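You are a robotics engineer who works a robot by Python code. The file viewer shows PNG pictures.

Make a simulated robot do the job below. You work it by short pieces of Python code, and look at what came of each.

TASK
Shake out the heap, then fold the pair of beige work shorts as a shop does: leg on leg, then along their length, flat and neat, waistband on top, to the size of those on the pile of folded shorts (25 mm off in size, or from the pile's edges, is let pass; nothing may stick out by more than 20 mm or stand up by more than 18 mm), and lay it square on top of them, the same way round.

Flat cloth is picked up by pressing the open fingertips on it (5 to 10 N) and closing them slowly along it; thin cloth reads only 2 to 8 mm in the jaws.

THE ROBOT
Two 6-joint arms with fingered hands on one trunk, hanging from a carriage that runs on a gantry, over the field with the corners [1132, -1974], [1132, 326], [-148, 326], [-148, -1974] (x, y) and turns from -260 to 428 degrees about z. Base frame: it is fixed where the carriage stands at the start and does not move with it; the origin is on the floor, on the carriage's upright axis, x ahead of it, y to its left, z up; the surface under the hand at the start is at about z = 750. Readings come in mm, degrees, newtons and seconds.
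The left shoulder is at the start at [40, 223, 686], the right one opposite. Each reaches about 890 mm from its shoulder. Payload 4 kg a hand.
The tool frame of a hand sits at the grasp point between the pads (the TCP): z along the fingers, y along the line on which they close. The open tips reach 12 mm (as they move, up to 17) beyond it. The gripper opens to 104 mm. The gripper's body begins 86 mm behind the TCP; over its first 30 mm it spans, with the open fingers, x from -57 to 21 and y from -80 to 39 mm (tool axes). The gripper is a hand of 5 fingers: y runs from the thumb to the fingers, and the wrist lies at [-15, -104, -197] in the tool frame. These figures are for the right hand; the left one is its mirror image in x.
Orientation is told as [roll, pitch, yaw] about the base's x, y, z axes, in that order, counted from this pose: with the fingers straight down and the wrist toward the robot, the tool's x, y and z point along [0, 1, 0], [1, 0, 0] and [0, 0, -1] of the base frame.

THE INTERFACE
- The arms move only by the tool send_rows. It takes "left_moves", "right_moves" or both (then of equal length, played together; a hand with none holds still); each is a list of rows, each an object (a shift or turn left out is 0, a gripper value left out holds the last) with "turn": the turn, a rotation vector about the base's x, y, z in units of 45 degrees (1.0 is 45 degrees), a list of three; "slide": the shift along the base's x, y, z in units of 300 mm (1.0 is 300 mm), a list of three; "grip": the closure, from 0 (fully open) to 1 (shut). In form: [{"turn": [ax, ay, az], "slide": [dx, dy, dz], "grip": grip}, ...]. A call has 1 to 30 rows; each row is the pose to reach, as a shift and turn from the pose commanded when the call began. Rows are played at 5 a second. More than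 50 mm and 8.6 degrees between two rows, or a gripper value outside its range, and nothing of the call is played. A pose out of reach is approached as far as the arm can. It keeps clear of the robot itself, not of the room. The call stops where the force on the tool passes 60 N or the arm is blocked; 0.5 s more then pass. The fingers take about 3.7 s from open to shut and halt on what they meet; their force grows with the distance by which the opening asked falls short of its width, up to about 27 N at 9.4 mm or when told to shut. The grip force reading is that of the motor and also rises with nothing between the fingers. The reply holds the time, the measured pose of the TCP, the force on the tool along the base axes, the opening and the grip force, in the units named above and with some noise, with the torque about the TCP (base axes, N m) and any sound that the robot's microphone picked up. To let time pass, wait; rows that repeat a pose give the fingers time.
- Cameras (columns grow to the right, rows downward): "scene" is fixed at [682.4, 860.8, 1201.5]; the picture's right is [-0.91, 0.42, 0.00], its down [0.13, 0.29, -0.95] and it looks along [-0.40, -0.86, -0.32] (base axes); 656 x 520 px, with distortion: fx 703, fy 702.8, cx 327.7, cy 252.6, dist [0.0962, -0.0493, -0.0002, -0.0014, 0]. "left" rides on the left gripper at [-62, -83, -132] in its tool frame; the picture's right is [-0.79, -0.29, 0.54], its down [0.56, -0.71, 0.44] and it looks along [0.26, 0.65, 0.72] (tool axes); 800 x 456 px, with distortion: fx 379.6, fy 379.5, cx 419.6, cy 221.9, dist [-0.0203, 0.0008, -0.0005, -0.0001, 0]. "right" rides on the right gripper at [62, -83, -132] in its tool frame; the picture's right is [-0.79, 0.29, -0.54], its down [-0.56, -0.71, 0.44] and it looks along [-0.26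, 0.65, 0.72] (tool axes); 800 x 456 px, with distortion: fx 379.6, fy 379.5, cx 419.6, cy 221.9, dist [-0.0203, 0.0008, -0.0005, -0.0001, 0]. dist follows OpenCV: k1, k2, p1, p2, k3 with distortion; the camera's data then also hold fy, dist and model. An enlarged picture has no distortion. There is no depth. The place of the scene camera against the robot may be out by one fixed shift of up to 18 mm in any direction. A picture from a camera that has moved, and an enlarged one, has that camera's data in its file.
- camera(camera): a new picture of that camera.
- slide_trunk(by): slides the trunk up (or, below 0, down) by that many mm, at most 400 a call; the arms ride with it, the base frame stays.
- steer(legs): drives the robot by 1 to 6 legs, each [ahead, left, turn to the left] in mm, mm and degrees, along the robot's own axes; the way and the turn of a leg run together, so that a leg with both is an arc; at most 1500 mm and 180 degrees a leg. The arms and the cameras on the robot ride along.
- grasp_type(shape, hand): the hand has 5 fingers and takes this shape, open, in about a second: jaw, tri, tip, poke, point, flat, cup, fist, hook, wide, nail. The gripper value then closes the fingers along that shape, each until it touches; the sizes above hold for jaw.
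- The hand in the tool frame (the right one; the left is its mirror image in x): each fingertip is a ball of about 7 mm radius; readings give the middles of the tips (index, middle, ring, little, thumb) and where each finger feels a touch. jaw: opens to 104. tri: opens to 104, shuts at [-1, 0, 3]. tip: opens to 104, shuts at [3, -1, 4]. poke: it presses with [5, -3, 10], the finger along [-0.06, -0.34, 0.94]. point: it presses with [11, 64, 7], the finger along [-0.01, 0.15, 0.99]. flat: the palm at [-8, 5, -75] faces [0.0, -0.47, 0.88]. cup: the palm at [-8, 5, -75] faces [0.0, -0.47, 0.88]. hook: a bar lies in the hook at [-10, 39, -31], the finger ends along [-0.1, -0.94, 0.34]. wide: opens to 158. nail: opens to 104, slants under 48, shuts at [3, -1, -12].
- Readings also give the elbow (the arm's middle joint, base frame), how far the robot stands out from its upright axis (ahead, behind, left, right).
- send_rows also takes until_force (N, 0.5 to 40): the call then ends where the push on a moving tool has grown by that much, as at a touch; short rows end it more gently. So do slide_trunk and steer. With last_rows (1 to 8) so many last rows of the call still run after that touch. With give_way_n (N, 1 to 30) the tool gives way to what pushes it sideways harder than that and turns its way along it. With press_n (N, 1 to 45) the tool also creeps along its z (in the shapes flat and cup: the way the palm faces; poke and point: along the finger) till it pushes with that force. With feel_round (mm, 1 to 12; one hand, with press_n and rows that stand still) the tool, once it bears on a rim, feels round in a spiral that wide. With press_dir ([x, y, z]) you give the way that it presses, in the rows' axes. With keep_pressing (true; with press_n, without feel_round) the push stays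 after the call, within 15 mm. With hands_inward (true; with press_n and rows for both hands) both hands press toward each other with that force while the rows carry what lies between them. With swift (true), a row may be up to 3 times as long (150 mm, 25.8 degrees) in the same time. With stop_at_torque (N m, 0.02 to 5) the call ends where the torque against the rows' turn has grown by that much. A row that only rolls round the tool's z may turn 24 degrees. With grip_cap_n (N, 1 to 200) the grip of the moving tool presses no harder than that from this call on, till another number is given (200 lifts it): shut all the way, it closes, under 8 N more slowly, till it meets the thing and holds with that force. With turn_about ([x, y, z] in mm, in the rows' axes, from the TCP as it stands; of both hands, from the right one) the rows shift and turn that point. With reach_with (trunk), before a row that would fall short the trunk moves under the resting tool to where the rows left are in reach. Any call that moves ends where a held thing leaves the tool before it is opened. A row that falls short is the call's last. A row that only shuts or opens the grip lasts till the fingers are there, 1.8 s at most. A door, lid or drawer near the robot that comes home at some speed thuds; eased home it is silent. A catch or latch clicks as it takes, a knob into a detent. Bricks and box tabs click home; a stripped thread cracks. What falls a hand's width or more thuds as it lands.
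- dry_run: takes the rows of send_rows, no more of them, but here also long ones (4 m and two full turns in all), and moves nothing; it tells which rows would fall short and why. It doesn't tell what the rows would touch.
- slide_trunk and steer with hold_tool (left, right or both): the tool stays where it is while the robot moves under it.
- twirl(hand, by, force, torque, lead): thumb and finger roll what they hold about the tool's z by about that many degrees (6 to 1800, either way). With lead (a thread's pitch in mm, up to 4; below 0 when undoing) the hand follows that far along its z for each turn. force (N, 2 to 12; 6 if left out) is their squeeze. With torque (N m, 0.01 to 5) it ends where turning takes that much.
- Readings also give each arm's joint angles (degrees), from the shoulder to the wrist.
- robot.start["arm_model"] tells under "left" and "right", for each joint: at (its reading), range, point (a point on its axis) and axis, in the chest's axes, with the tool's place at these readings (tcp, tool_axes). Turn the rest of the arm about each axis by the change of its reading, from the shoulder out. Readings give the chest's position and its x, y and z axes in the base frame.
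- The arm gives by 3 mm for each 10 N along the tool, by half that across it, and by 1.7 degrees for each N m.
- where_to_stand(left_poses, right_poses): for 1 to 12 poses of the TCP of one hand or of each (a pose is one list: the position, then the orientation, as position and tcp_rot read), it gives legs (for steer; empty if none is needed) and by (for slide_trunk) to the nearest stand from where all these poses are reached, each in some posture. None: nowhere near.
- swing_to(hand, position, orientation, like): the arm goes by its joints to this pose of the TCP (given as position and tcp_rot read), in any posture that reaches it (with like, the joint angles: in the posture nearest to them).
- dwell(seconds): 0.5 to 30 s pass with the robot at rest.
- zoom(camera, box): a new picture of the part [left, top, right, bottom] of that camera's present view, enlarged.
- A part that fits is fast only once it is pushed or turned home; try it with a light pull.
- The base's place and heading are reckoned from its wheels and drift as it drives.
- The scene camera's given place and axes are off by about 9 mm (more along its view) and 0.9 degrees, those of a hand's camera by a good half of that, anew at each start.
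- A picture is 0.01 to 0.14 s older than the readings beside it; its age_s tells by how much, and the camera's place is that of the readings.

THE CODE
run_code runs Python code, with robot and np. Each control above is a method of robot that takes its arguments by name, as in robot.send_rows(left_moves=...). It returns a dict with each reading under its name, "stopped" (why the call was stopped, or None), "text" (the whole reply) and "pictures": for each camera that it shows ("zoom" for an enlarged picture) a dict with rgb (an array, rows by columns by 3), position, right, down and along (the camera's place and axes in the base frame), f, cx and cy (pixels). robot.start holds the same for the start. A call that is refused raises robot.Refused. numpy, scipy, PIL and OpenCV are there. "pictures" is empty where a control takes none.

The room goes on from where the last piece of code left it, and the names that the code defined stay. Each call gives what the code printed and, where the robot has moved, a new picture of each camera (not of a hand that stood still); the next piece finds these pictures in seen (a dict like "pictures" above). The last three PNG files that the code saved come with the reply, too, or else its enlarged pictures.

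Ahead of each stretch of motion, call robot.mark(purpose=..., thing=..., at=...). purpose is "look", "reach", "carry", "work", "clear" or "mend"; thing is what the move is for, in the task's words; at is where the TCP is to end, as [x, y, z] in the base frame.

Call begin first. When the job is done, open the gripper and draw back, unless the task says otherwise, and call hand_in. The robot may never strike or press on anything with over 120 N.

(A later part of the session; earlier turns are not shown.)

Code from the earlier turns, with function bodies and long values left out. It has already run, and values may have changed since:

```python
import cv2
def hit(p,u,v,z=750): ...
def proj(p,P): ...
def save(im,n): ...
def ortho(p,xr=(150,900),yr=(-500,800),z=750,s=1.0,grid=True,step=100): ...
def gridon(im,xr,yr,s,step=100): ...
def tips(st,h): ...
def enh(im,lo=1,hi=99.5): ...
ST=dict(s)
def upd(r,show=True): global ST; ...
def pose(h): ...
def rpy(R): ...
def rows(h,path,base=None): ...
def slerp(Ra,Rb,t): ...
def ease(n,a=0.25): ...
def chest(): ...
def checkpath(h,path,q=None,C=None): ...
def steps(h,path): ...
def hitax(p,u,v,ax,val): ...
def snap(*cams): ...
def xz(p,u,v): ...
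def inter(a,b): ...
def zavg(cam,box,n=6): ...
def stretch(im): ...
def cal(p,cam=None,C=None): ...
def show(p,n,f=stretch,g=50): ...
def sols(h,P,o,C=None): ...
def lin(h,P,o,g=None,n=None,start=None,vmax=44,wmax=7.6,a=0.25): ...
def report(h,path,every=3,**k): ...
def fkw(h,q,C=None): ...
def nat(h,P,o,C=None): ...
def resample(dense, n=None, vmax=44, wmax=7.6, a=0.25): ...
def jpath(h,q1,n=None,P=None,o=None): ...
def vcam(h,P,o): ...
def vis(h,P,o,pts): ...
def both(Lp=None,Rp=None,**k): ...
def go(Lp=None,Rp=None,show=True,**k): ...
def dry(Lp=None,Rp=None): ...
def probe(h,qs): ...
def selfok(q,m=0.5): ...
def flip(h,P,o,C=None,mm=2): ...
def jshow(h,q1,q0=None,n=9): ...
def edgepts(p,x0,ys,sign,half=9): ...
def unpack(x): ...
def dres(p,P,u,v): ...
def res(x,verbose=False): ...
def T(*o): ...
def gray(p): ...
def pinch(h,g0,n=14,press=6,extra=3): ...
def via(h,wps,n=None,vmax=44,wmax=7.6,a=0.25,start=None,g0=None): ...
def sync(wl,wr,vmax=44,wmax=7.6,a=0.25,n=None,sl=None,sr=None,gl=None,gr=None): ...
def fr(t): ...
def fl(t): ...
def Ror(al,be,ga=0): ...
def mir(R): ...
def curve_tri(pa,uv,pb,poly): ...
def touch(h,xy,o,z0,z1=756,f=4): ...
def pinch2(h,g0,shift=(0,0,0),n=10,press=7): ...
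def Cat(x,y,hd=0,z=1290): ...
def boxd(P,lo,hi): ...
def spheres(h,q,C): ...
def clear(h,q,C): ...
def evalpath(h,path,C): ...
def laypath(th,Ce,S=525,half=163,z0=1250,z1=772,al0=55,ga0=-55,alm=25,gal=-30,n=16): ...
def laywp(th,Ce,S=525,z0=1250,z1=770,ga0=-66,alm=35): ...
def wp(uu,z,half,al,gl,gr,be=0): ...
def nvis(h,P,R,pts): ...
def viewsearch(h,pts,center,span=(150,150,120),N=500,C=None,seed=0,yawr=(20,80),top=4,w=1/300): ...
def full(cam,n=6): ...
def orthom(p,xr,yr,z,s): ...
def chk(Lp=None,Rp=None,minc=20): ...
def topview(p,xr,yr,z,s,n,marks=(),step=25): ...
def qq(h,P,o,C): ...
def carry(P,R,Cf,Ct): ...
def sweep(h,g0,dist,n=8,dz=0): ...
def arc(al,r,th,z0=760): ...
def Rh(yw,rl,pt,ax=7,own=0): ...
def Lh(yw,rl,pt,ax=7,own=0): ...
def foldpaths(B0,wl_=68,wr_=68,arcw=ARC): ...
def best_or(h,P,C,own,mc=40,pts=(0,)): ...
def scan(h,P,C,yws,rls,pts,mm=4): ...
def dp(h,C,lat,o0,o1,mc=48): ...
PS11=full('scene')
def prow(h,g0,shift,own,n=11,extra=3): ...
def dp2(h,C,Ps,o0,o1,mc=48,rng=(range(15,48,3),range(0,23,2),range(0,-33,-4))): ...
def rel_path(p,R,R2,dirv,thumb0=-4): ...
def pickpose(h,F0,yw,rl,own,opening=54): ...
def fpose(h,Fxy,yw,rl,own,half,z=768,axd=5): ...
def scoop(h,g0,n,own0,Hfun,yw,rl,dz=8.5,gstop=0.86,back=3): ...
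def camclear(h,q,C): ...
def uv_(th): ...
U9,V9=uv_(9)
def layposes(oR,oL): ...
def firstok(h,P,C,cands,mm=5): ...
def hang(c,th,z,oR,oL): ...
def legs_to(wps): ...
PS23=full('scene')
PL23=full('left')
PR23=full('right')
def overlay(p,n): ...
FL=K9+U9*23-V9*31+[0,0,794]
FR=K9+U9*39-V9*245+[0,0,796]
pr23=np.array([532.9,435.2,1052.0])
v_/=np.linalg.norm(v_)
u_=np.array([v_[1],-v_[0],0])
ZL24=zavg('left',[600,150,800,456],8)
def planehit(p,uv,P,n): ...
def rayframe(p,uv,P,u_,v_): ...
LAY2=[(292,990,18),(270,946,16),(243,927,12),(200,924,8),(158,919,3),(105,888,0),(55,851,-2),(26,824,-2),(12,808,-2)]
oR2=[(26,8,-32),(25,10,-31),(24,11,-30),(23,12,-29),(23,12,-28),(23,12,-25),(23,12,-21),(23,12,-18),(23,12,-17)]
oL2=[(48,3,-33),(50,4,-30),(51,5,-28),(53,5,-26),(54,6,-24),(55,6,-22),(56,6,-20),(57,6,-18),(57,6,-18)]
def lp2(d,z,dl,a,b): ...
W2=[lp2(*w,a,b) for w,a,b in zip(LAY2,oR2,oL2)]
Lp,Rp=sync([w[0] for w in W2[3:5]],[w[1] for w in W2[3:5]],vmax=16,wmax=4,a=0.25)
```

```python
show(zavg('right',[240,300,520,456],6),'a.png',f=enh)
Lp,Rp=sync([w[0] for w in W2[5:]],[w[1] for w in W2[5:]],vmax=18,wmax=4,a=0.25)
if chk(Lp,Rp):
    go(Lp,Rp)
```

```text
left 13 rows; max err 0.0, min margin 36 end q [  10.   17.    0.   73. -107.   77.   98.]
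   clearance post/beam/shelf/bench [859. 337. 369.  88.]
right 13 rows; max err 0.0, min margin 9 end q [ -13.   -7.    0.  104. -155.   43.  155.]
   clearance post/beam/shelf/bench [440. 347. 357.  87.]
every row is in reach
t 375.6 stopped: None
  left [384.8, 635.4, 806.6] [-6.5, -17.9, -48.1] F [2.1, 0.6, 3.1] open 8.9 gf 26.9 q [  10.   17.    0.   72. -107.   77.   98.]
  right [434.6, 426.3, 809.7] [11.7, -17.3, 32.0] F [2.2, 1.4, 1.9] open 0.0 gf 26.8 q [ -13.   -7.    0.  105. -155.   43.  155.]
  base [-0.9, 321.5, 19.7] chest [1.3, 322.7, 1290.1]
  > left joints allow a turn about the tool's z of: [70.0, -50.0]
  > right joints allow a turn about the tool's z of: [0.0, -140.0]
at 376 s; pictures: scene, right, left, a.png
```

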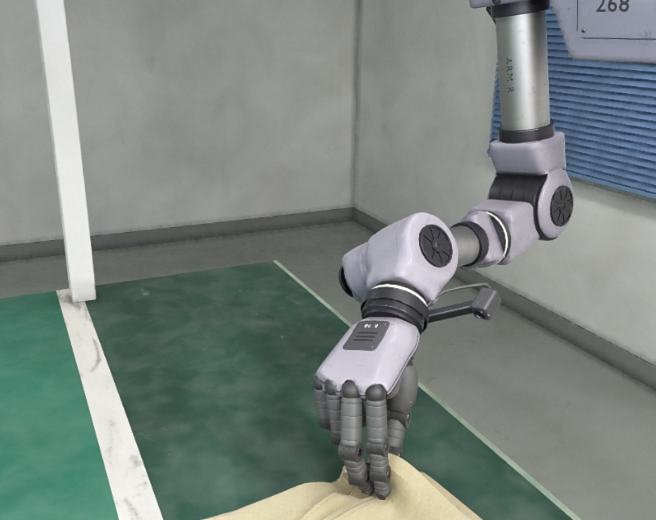

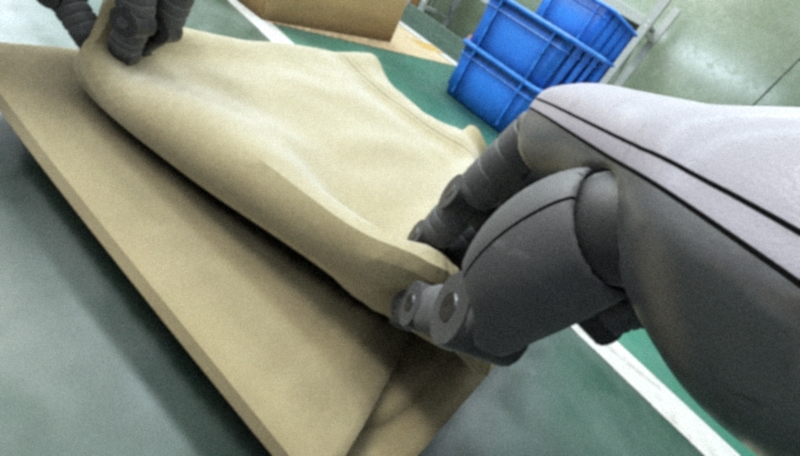

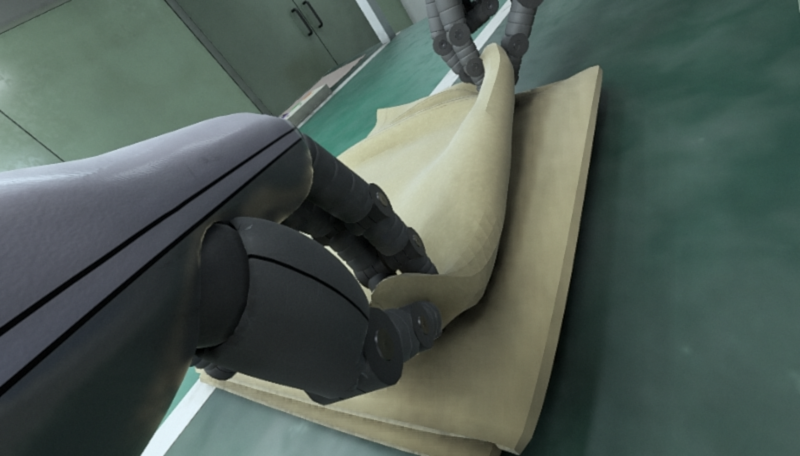

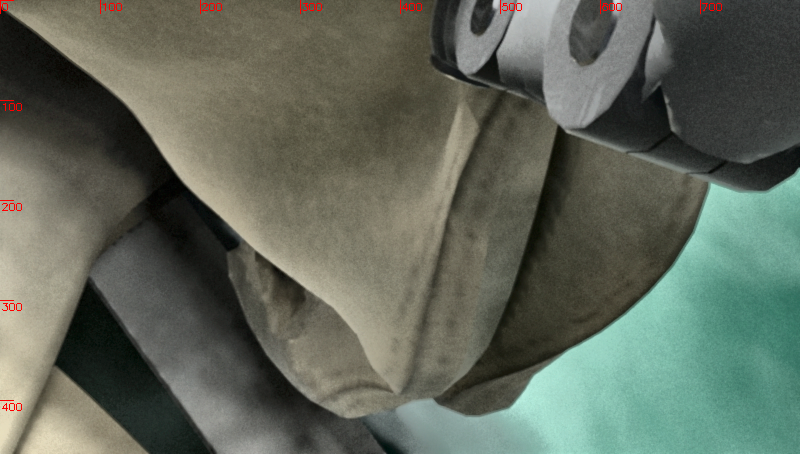

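```python
PL25=full('left'); PR25=full('right'); overlay(PL25,'a.png'); overlay(PR25,'b.png')
r=upd(robot.dwell(seconds=0.5)); print(ST['left_ft_force'],ST['right_ft_force'],{k:v for k,v in r.items() if 'touch' in k})
print(tips(ST,'left').round(0),tips(ST,'right').round(0))
```

```text
t 381.3 stopped: None
  left [384.6, 635.4, 806.9] [-6.5, -17.8, -48.2] F [2.0, 0.2, 2.8] open 8.9 gf 27.3 q [  10.   17.    0.   72. -107.   78.   98.]
  right [434.5, 426.3, 809.7] [11.7, -17.2, 32.0] F [2.2, 1.3, 1.7] open 0.0 gf 27.3 q [ -13.   -7.    0.  105. -156.   43.  155.]
  base [-1.0, 321.4, 19.7] chest [1.2, 322.7, 1290.0]
[2.0, 0.2, 2.8] [2.2, 1.3, 1.7] {}
[[390. 617. 807.]
 [401. 631. 807.]
 [394. 675. 865.]
 [405. 689. 865.]
 [382. 638. 805.]] [[438. 437. 809.]
 [445. 422. 806.]
 [437. 380. 865.]
 [443. 365. 865.]
 [427. 422. 804.]]
at 381 s; pictures: scene, a.png, b.png
```

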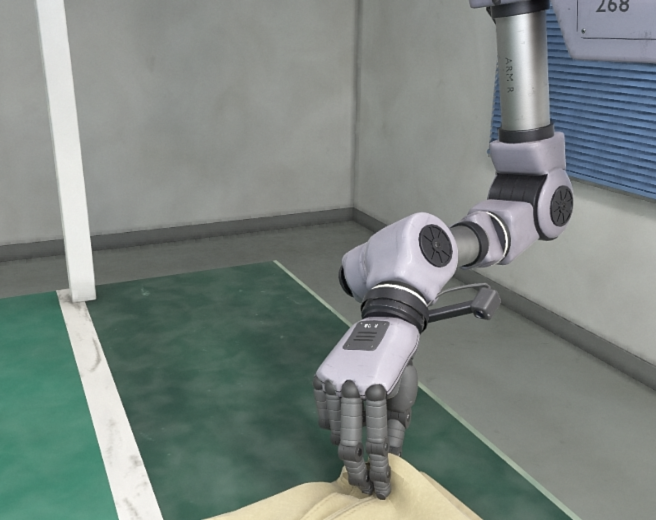

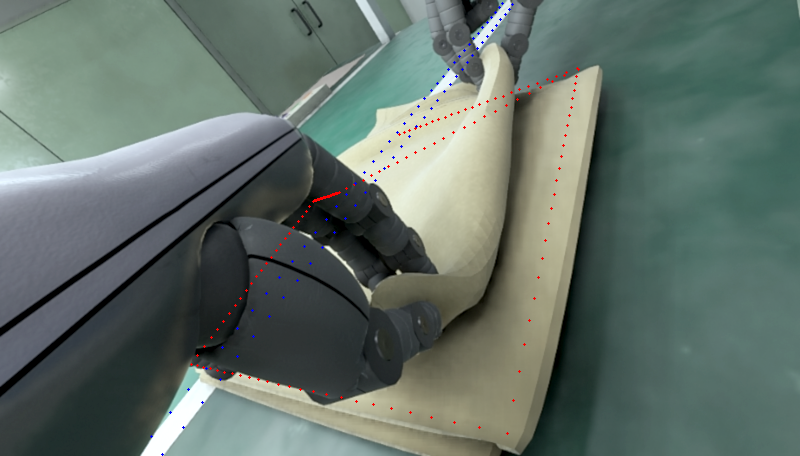

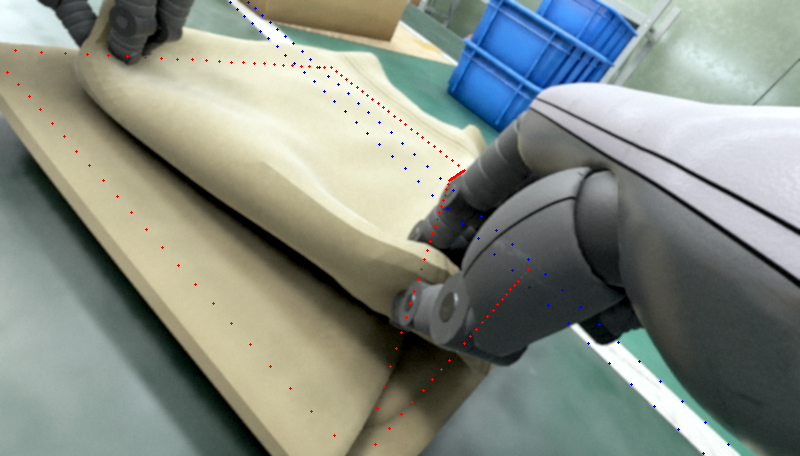

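```python
ZL26=zavg('left',[400,300,640,456],8); ZL27=zavg('left',[480,30,680,200],8); ZR26=zavg('right',[0,20,300,456],8)
show(ZL26,'a.png'); show(ZL27,'b.png'); show(ZR26,'c.png')
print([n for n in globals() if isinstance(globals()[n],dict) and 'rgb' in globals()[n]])
```

```text
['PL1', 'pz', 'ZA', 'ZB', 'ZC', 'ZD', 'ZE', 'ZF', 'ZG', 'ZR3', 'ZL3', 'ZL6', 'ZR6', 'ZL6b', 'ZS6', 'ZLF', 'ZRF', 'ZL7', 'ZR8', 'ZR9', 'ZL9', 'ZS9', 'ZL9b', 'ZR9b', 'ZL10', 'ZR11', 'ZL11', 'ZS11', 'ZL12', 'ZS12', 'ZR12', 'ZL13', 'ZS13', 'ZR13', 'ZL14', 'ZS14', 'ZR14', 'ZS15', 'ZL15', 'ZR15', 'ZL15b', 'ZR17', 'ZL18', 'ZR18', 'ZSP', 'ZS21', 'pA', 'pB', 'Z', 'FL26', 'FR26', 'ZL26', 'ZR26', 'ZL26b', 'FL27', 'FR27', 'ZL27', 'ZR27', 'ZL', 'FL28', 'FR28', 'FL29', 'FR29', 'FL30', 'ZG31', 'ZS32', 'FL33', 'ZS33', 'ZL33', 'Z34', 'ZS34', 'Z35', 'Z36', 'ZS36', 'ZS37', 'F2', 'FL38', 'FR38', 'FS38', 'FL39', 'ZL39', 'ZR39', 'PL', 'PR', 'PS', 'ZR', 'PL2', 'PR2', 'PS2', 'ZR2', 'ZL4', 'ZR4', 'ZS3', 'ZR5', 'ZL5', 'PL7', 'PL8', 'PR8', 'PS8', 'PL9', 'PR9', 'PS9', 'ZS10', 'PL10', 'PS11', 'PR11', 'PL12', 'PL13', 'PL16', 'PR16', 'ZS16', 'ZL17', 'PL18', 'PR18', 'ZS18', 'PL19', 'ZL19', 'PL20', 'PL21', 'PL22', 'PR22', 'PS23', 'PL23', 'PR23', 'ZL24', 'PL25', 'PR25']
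at 389 s; pictures: a.png, b.png, c.png
```

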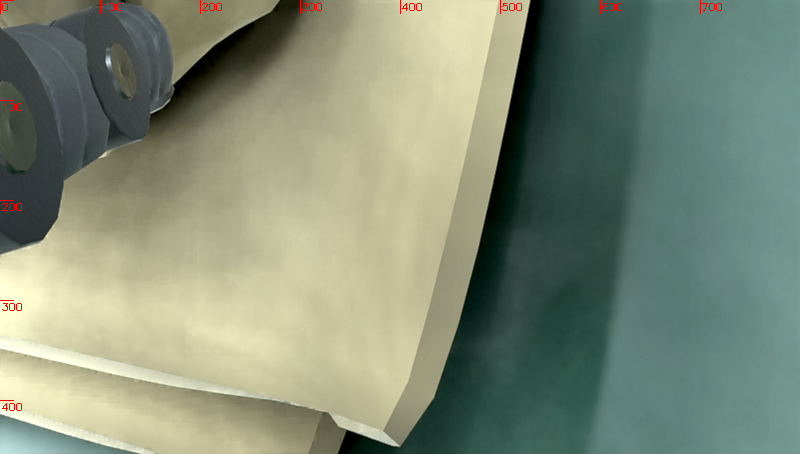

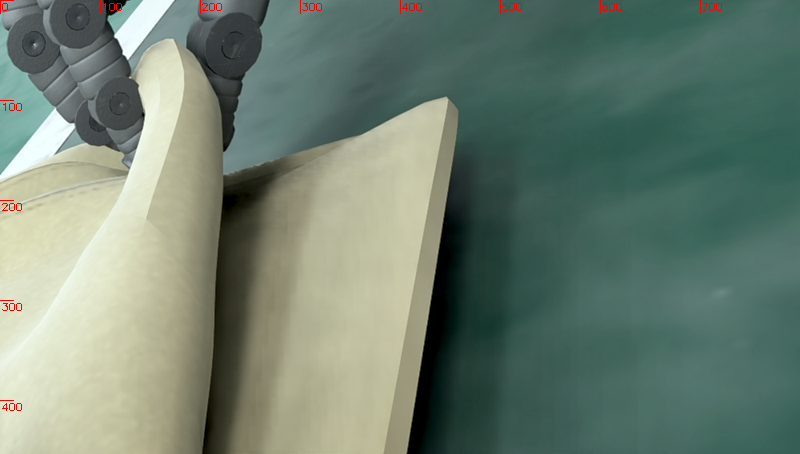

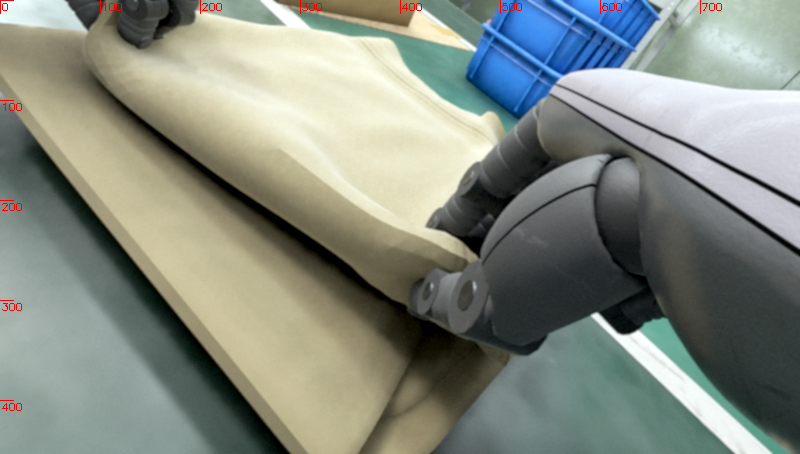

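```python
show(dict(PS22:=PS11,rgb=cv2.resize(PS11['rgb'][450:520,250:480],None,fx=3.4,fy=3.4,interpolation=cv2.INTER_CUBIC)),'a.png')
print('corner',T((PS11,407,474),(ZL27,447,97)),T((PS11,407,474),(ZL27,458,108)))
def planeof(p,a,b):
    c=cal(p); A=hit(c,*a,700)-c['position']; B=hit(c,*b,700)-c['position']; n=np.cross(A,B); n/=np.linalg.norm(n); return n,n@c['position']
n1,d1=planeof(ZL26,(487,20),(408,380)); n2,d2=planeof(ZR26,(10,90),(300,445)); n3,d3=planeof(ZL27,(445,110),(386,450))
for y in(400,500,600,660):
    for n,d in((n1,d1),(n3,d3)):
        xz=np.linalg.solve([[n[0],n[2]],[n2[0],n2[2]]],[d-n[1]*y,d2-n2[1]*y]); print(y,xz.round(0),end=' ')
    print()
for z in(778,785,792): print(z,[hit(cal(ZL26),u,v,z).round(0).tolist() for u,v in[(383,430),(0,340),(322,412)]],hit(cal(ZL27),447,97,z).round(0),hit(cal(PS11),407,474,z).round(0))
```

```text
corner ([376.0, 377.0, 768.0], [1.7, 1.7]) ([374.0, 374.0, 764.0], [0.2, 0.2])
400 [401. 701.] 400 [362. 794.] 
500 [363. 760.] 500 [353. 784.] 
600 [325. 819.] 600 [344. 775.] 
660 [303. 855.] 660 [338. 769.] 
778 [[340.0, 664.0, 778.0], [401.0, 674.0, 778.0], [348.0, 665.0, 778.0]] [370. 395. 778.] [385. 391. 778.]
785 [[336.0, 665.0, 785.0], [394.0, 675.0, 785.0], [344.0, 666.0, 785.0]] [365. 410. 785.] [390. 399. 785.]
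792 [[333.0, 666.0, 792.0], [387.0, 675.0, 792.0], [340.0, 667.0, 792.0]] [360. 425. 792.] [396. 407. 792.]
at 389 s; pictures: a.png
```

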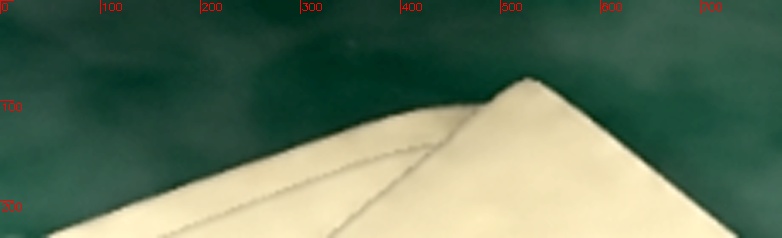

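```python
nA,dA=planeof(PR23,(5,331),(72,330)); nB,dB=planeof(PR25,(3,44),(75,48)); nC,dC=planeof(ZL26,(0,340),(322,412))
for x in(380,450):
    for nm,(n,d),(m,e) in(('R23-R25',(nA,dA),(nB,dB)),('R23-L',(nA,dA),(nC,dC)),('R25-L',(nB,dB),(nC,dC))):
        print(x,nm,np.linalg.solve([[n[1],n[2]],[m[1],m[2]]],[d-n[0]*x,e-m[0]*x]).round(0))
nD,dD=planeof(PL23,(650,383),(795,404)); nE,dE=planeof(PR25,(400,350),(347,452)); nF,dF=planeof(PS11,(345,519),(393,482))
for x in(420,460):
    for nm,(n,d),(m,e) in(('L23-R25',(nD,dD),(nE,dE)),('S-R25',(nF,dF),(nE,dE)),('S-L23',(nF,dF),(nD,dD))):
        print(x,nm,np.linalg.solve([[n[1],n[2]],[m[1],m[2]]],[d-n[0]*x,e-m[0]*x]).round(0))
print(cal(PL25)['position'],cal(PR25)['position'])
for z in(751,765,778): print(z,[hit(cal(ZL26),u,v,z).round(0).tolist() for u,v in[(308,452),(320,415),(346,432),(0,415),(150,452)]])
```

```text
380 R23-R25 [656. 786.]
380 R23-L [669. 774.]
380 R25-L [671. 779.]
450 R23-R25 [669. 786.]
450 R23-L [681. 774.]
450 R25-L [683. 779.]
420 L23-R25 [411. 791.]
420 S-R25 [410. 787.]
420 S-L23 [374. 745.]
460 L23-R25 [425. 781.]
460 S-R25 [426. 785.]
460 S-L23 [460. 825.]
[273.4 687.4 912.3] [314.5 385.8 914.2]
751 [[362.0, 666.0, 751.0], [363.0, 661.0, 751.0], [358.0, 661.0, 751.0], [418.0, 681.0, 751.0], [387.0, 675.0, 751.0]]
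765 [[355.0, 668.0, 765.0], [355.0, 663.0, 765.0], [351.0, 664.0, 765.0], [406.0, 682.0, 765.0], [377.0, 676.0, 765.0]]
778 [[348.0, 669.0, 778.0], [348.0, 665.0, 778.0], [344.0, 666.0, 778.0], [394.0, 682.0, 778.0], [368.0, 677.0, 778.0]]
at 389 s; pictures: none, as the robot has not moved
```

```python
ZS27=zavg('scene',[190,430,500,520],8); show(ZS27,'a.png')
PS27=full('scene'); a=PS27['rgb'][430:520,190:500]; b=PS11['rgb'][430:520,190:500]
save(cv2.resize(stretch(np.vstack([b,a])),None,fx=3,fy=3,interpolation=cv2.INTER_CUBIC),'b.png')
print(proj(cal(PS27),np.array([(420,430,835),(405,500,825),(365,410,785),(369,399,780),(360,450,785),(376,377,768.)])).round(0))
```

```text
[[398. 453.]
 [460. 509.]
 [437. 474.]
 [426. 473.]
 [467. 499.]
 [407. 472.]]
at 395 s; pictures: a.png, b.png
```

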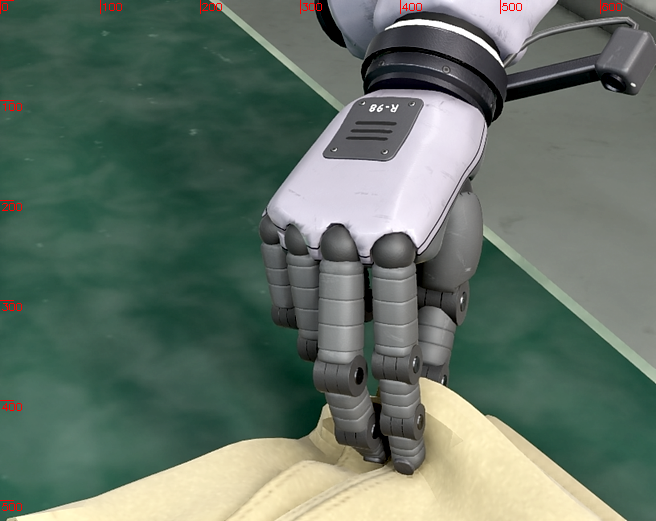

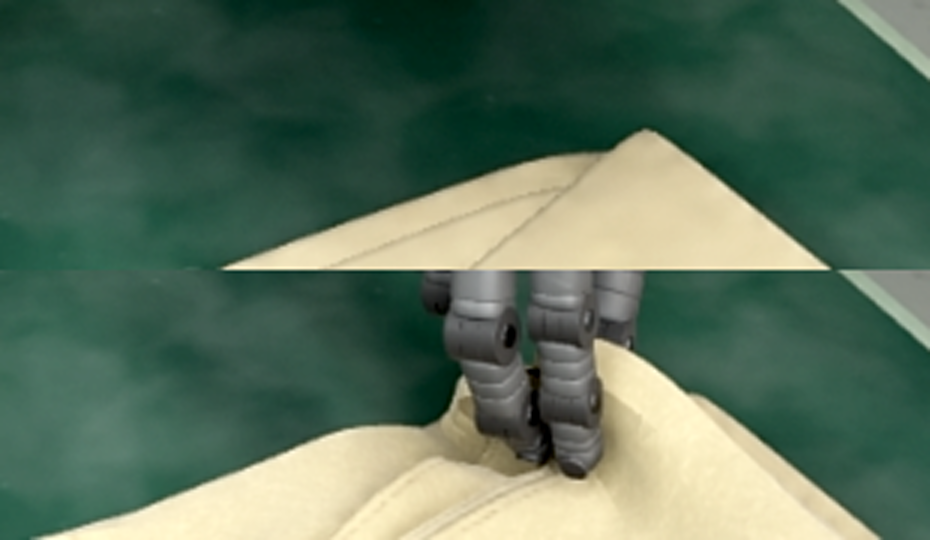

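```python
pl,Rl=pose('left');pr,Rr=pose('right')
robot.mark(purpose='carry',thing='folded beige shorts',at=(pr+[0,0,7]).round(0).tolist())
Lp=[(pl+[0,0,z],Rl) for z in(3,7,7,7)];Rp=[(pr+[0,0,z],Rr) for z in(3,7,7,7)]
go(Lp,Rp)
PL28=full('left'); PR28=full('right'); PS28=full('scene')
a=PS28['rgb'][430:520,190:500]; b=PS27['rgb'][430:520,190:500]
save(cv2.resize(stretch(np.vstack([b,a])),None,fx=2.5,fy=2.5,interpolation=cv2.INTER_CUBIC),'b.png')
```

```text
t 395.8 stopped: None
  left [383.9, 634.9, 812.9] [-6.6, -17.7, -48.2] F [0.6, 0.3, 0.3] open 8.9 gf 26.6 q [  10.   18.    0.   73. -107.   78.  100.]
  right [433.1, 426.4, 815.0] [11.7, -17.1, 32.0] F [1.1, 1.1, -0.4] open 0.0 gf 27.4 q [ -13.   -7.    0.  106. -156.   44.  155.]
  base [-1.0, 321.4, 19.7] chest [0.8, 322.6, 1290.0]
  > left joints allow a turn about the tool's z of: [70.0, -50.0]
  > right joints allow a turn about the tool's z of: [0.0, -140.0]
at 396 s; pictures: scene, right, left, b.png
```

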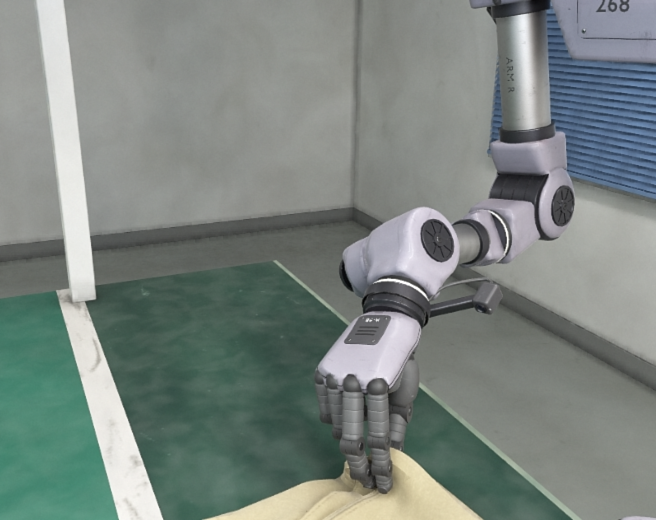

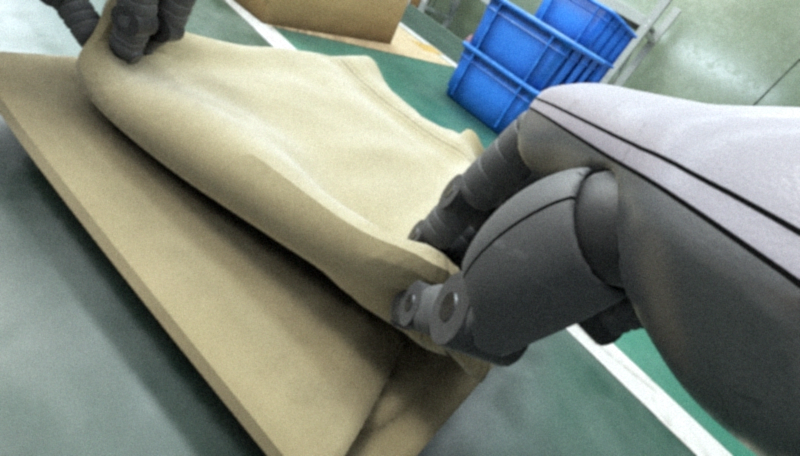

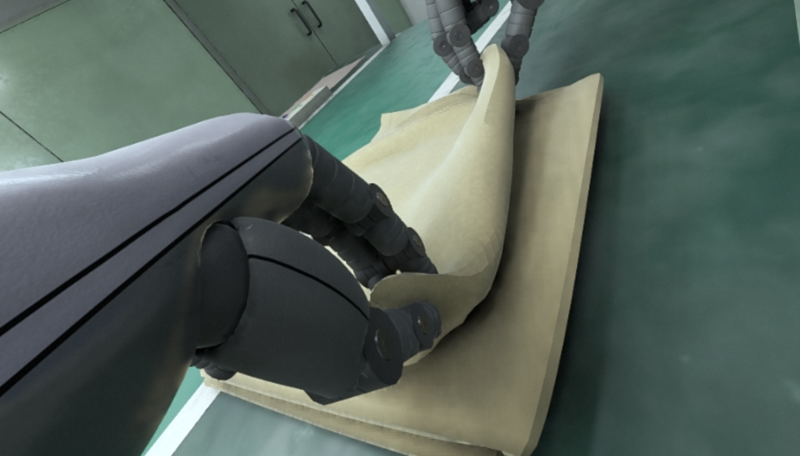

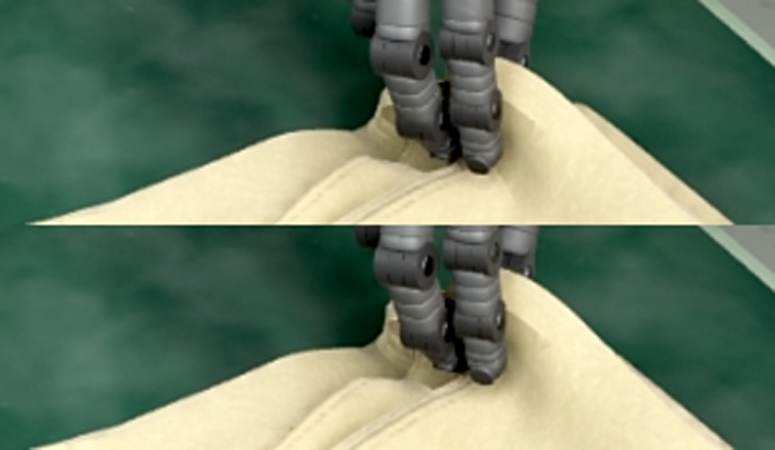

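```python
pl,Rl=pose('left');pr,Rr=pose('right')
TL=np.array([362,633,815.]); TR=np.array([404.5,421.5,818.])
def edge_pts(p):
    return p
ts2=(0.1,0.25,0.42,0.55)
Lp=[(pl+(TL-pl)*t+[0,0,1],Rl) for t in ts2];Rp=[(pr+(TR-pr)*t+[0,0,1],Rr) for t in ts2]
if chk(Lp,Rp):
    robot.mark(purpose='carry',thing='folded beige shorts',at=TR.tolist())
    go(Lp,Rp); PL29=full('left')
    xr,yr=(310,470),(360,710)
    save(np.vstack([gridon(stretch(ortho(cal(p),xr,yr,z=782,s=2,grid=False)),xr,yr,2,20) for p in(PL28,PL29)]),'a.png')
```

```text
left 4 rows; max err 0.0, min margin 37 end q [   8.   19.    0.   76. -106.   78.  100.]
   clearance post/beam/shelf/bench [859. 469. 482.  96.]
right 4 rows; max err 0.0, min margin 8 end q [ -16.   -8.    0.  108. -156.   45.  154.]
   clearance post/beam/shelf/bench [474. 421. 357.  95.]
every row is in reach
t 397.1 stopped: None
  left [371.6, 634.1, 815.4] [-6.6, -17.7, -48.2] F [0.6, -0.1, 0.2] open 8.9 gf 27.0 q [   8.   19.    0.   76. -106.   78.  100.]
  right [418.1, 424.0, 817.9] [11.7, -17.1, 32.0] F [0.9, 1.4, -0.4] open 0.0 gf 26.8 q [ -16.   -8.    0.  108. -156.   45.  154.]
  base [-1.0, 321.4, 19.7] chest [0.8, 322.6, 1290.0]
  > left joints allow a turn about the tool's z of: [60.0, -50.0]
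  > right joints allow a turn about the tool's z of: [0.0, -130.0]
at 397 s; pictures: scene, right, left, a.png
```

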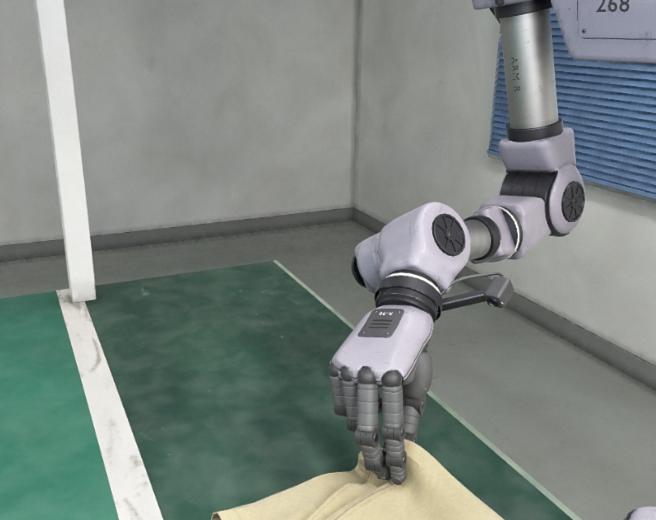

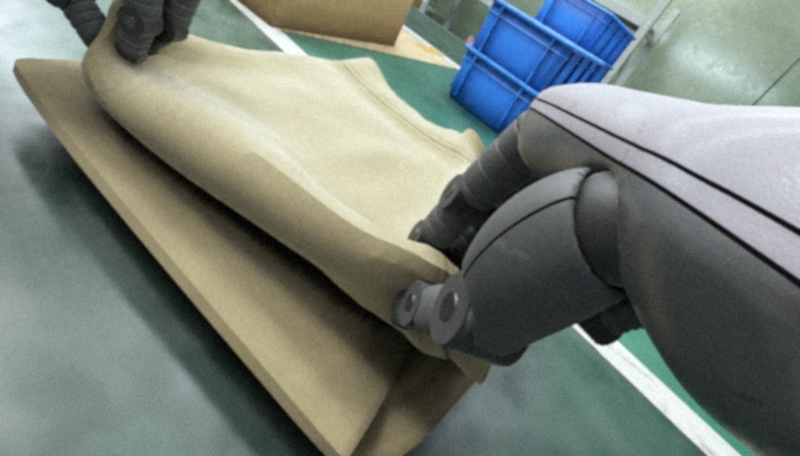

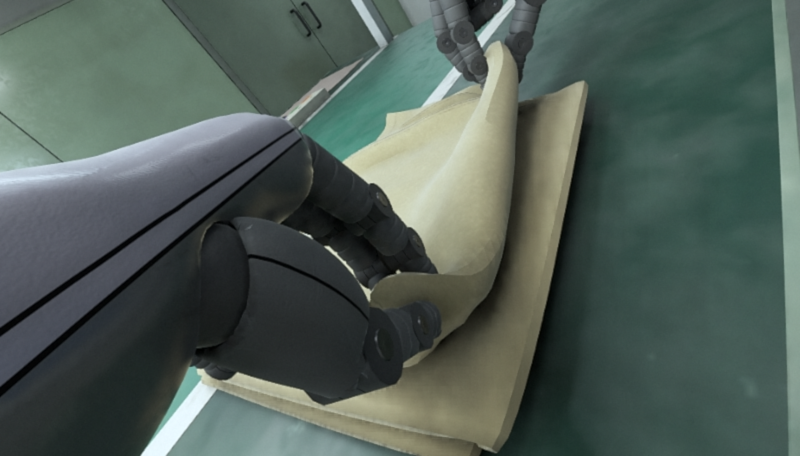

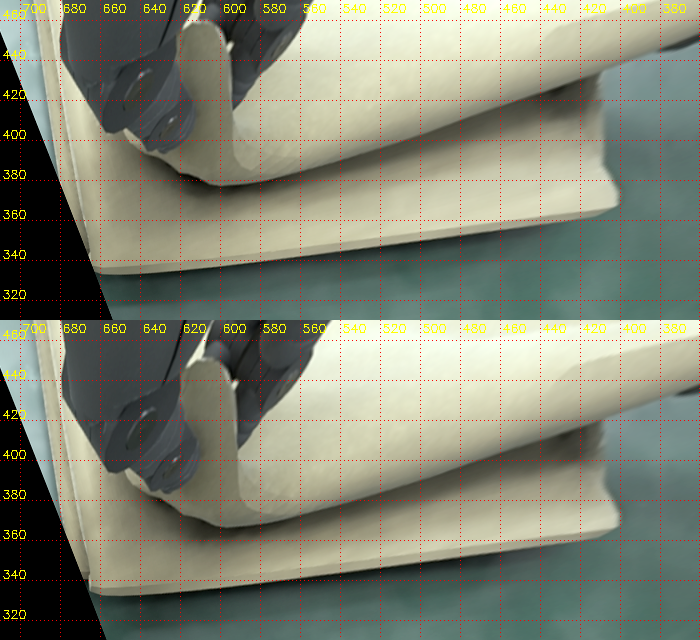

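```python
PR29=full('right')
print('pile near-left',T((PL29,494,449),(PR29,17,59)),T((PL29,499,452),(PR29,13,68)))
print('pile near-right',T((PL29,584,81),(PR29,347,456)))
ZL30=zavg('left',[330,70,530,200],8); ZR30=zavg('right',[300,30,540,200],8); show(ZL30,'a.png'); show(ZR30,'b.png')
show(zavg('right',[340,300,540,456],8),'c.png',f=enh)
```

```text
pile near-left ([338.0, 664.0, 779.0], [0.6, 0.6]) ([337.0, 664.0, 774.0], [0.6, 0.6])
pile near-right ([371.0, 392.0, 777.0], [0.9, 0.9])
at 397 s; pictures: a.png, b.png, c.png
```

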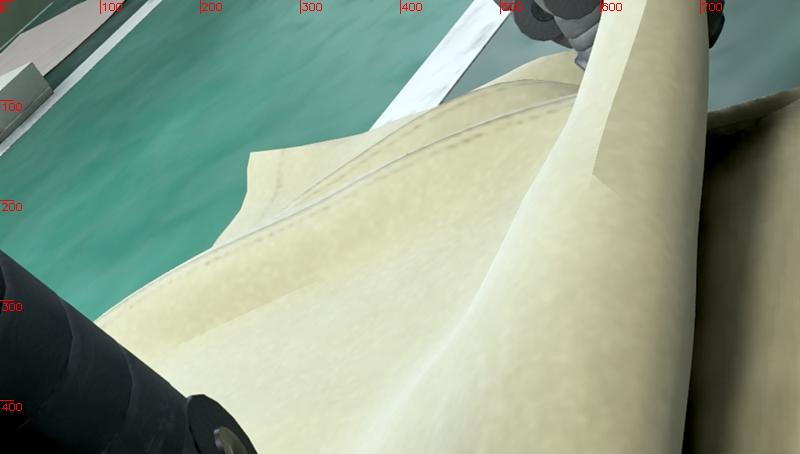

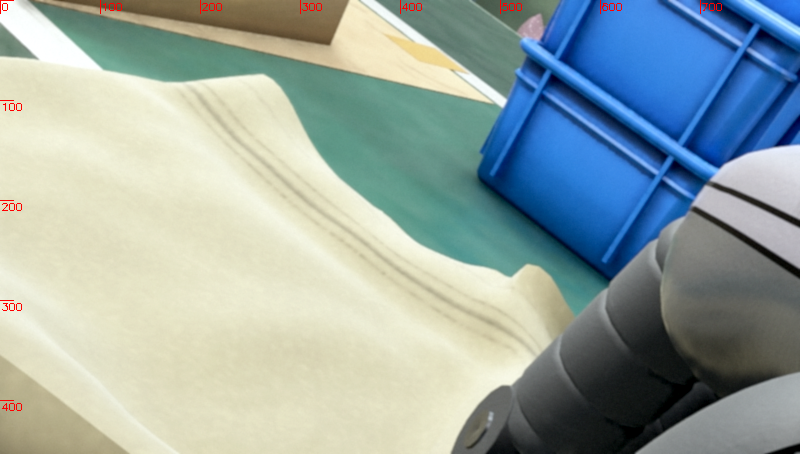

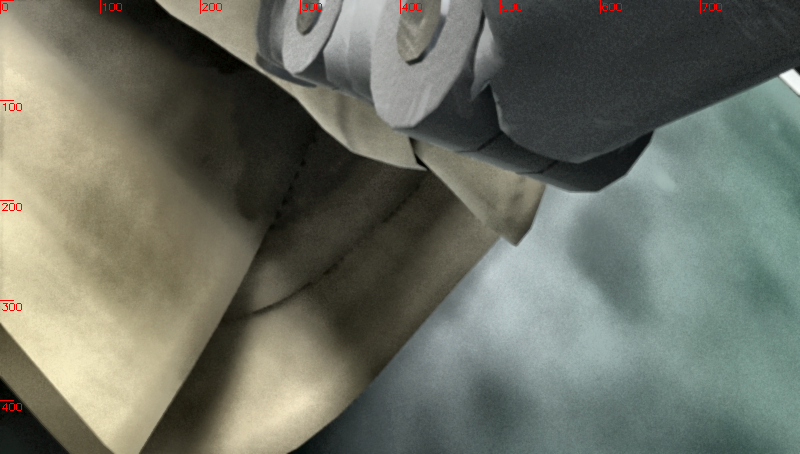

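```python
PS29=full('scene'); ZS30=zavg('scene',[190,420,480,520],8); show(ZS30,'a.png')
print('hem corner',T((ZL30,250,152),(PS29,213,514)))
ZR31=zavg('right',[340,300,540,456],8)
print('inner side edge',T((ZR31,516,245),(PS29,352,470)),T((ZR31,516,245),(PS29,330,474)),T((ZR31,516,245),(PS29,360,452)))
for z in(800,810,820): print(z,hit(cal(ZR30),265,75,z).round(0),hit(cal(ZR30),530,266,z).round(0),hit(cal(ZR30),420,243,z).round(0))
```

```text
hem corner ([576.0, 401.0, 805.0], [0.5, 0.5])
inner side edge ([437.0, 377.0, 788.0], [0.1, 0.1]) ([452.0, 372.0, 780.0], [6.1, 6.1]) ([426.0, 375.0, 802.0], [2.5, 2.5])
800 [648. 713. 800.] [677. 565. 800.] [616. 580. 800.]
810 [620. 686. 810.] [646. 550. 810.] [590. 564. 810.]
820 [591. 659. 820.] [615. 535. 820.] [564. 548. 820.]
at 397 s; pictures: a.png
```

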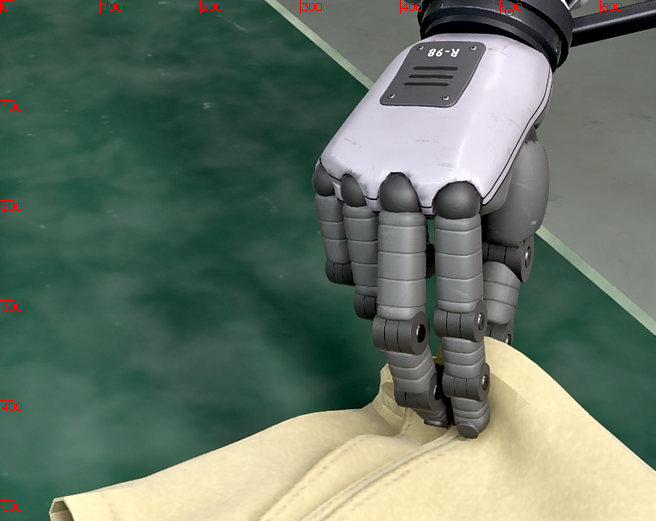

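```python
ZL32=zavg('left',[170,320,520,456],8); show(ZL32,'a.png')
topview(PL29,(320,640),(620,740),779,3,'b.png',step=20)
overlay(PR29,'c.png')
```

```text
at 397 s; pictures: a.png, b.png, c.png
```

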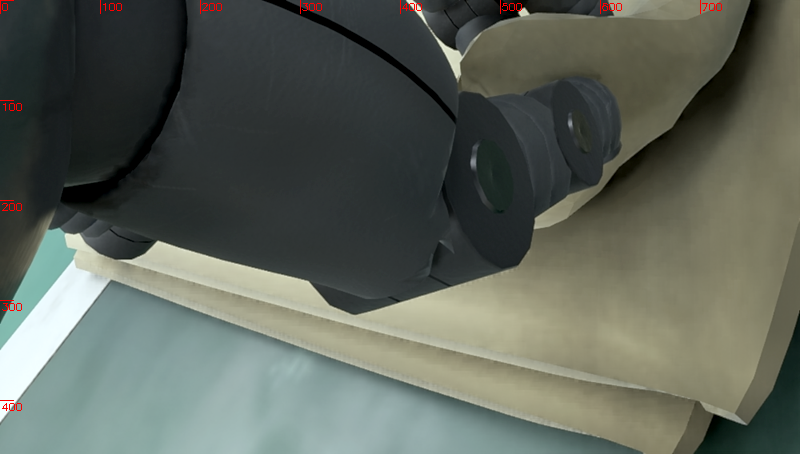

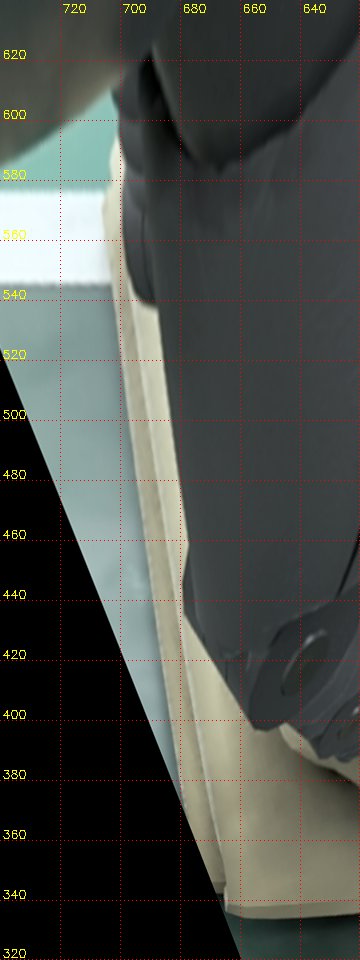

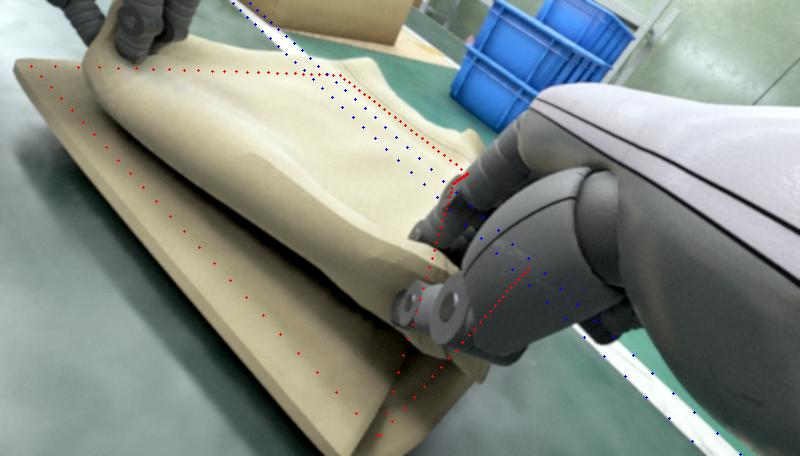

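```python
pl,Rl=pose('left');pr,Rr=pose('right')
TL=np.array([358,643,816.]); TR=np.array([405.5,433,818.5])
ts2=(0.12,0.35,0.62,0.87,1)
Lp=[(pl+(TL-pl)*t+[0,0,3*np.sin(np.pi*t)],Rl) for t in ts2]+[(TL-[0,0,4],Rl),(TL-[0,0,6],Rl)];Rp=[(pr+(TR-pr)*t+[0,0,3*np.sin(np.pi*t)],Rr) for t in ts2]+[(TR-[0,0,4],Rr),(TR-[0,0,6],Rr)]
if chk(Lp,Rp):
    robot.mark(purpose='carry',thing='folded beige shorts',at=(TR-[0,0,6]).tolist())
    go(Lp,Rp); PL33=full('left'); PR33=full('right'); PS33=full('scene')
    print([hit(cal(PR33),*uv,815).round(0) for uv in[(377,55)]])
```

```text
left 7 rows; max err 0.0, min margin 37 end q [   7.   20.    0.   76. -104.   77.   99.]
   clearance post/beam/shelf/bench [862. 473. 483.  91.]
right 7 rows; max err 0.0, min margin 6 end q [ -18.  -11.    0.  108. -157.   43.  152.]
   clearance post/beam/shelf/bench [480. 421. 357.  91.]
every row is in reach
t 399.1 stopped: None
  left [358.3, 642.4, 809.8] [-6.6, -17.8, -48.2] F [0.5, -0.7, 1.2] open 8.9 gf 26.7 q [   7.   20.    0.   76. -104.   77.   99.]
  right [405.3, 432.6, 812.9] [11.7, -17.1, 32.1] F [-0.5, 0.3, 1.1] open 0.0 gf 27.3 q [ -18.  -11.    0.  108. -157.   43.  152.]
  base [-1.0, 321.4, 19.7] chest [0.7, 322.5, 1290.0]
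  > left joints allow a turn about the tool's z of: [60.0, -50.0]
  > right joints allow a turn about the tool's z of: [0.0, -130.0]
[array([599., 678., 815.])]
at 399 s; pictures: scene, right, left
```

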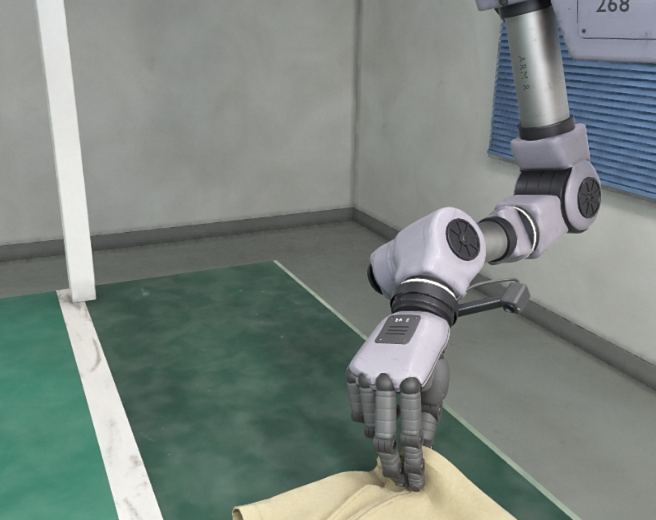

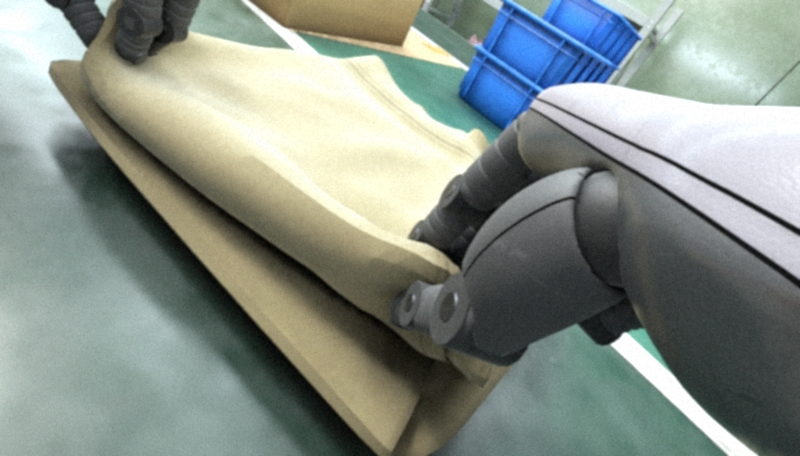

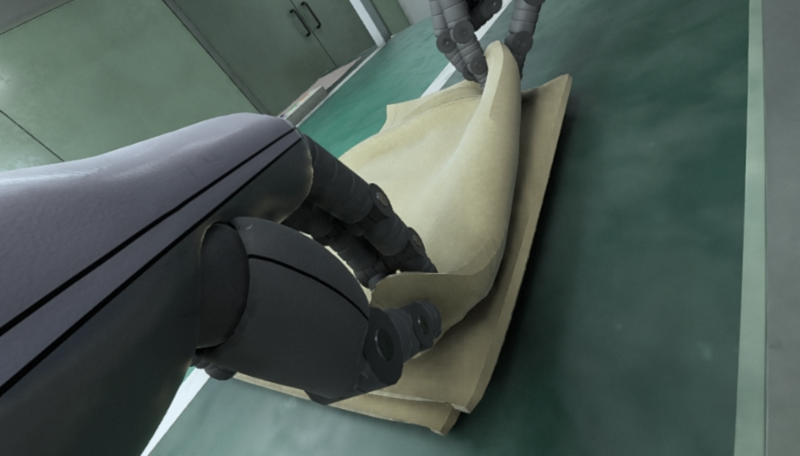

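```python
def unscoop(h,yf0,Hfun,yw,rl,own0,own1,g1=0.55,n=8,yw1=None,rl1=None):
    p,R=pose(h); Fw=p+R[:,1]*yf0+R[:,2]*4; out=[]
    for t in np.linspace(0,1,n+1)[1:]:
        g=0.9+(g1-0.9)*t; yf=max(yf0,7+(1-g)*52)
        Rk=Hfun(yw+((yw1 or yw)-yw)*t,rl+((rl1 or rl)-rl)*t,0,ax=9,own=own0+(own1-own0)*t)
        out.append((Fw+[0,0,1.5*t]-Rk[:,1]*yf-Rk[:,2]*4,Rk,g))
    return out+[out[-1]]*2
Lp=unscoop('left',14,Lh,57,6,-18,-6); Rp=unscoop('right',8,Rh,23,12,-17,-7,rl1=14)
if chk(Lp,Rp):
    robot.mark(purpose='clear',thing='folded beige shorts',at=Rp[-1][0].round(0).tolist())
    go(Lp,Rp); print(tips(ST,'left').round(0),tips(ST,'right').round(0))
```

```text
left 10 rows; max err 0.0, min margin 33 end q [   8.   21.    0.   83. -117.   82.  109.]
   clearance post/beam/shelf/bench [871. 452. 461.  91.]
right 10 rows; max err 0.0, min margin 1 end q [ -16.  -10.    0.  112. -163.   58.  161.]
   clearance post/beam/shelf/bench [482. 421. 357.  88.]
every row is in reach
t 401.2 stopped: None
  left [346.9, 654.8, 812.2] [-5.9, -6.0, -47.7] F [-0.4, 0.8, 0.4] open 45.8 gf 0.1 q [   8.   21.    0.   83. -117.   82.  109.]
  right [386.4, 420.6, 812.7] [14.2, -7.0, 32.1] F [0.2, 0.3, 0.1] open 45.6 gf 0.2 q [ -16.   -9.    0.  112. -162.   58.  161.]
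  base [-1.0, 321.4, 19.7] chest [0.7, 322.7, 1290.0]
  > left joints allow a turn about the tool's z of: [50.0, -50.0]
  > right joints allow a turn about the tool's z of: [0.0, -120.0]
[[362. 626. 811.]
 [375. 638. 810.]
 [362. 685. 863.]
 [371. 700. 869.]
 [326. 677. 806.]] [[407. 444. 815.]
 [417. 430. 810.]
 [396. 381. 859.]
 [402. 365. 861.]
 [360. 405. 806.]]
at 401 s; pictures: scene, right, left
```

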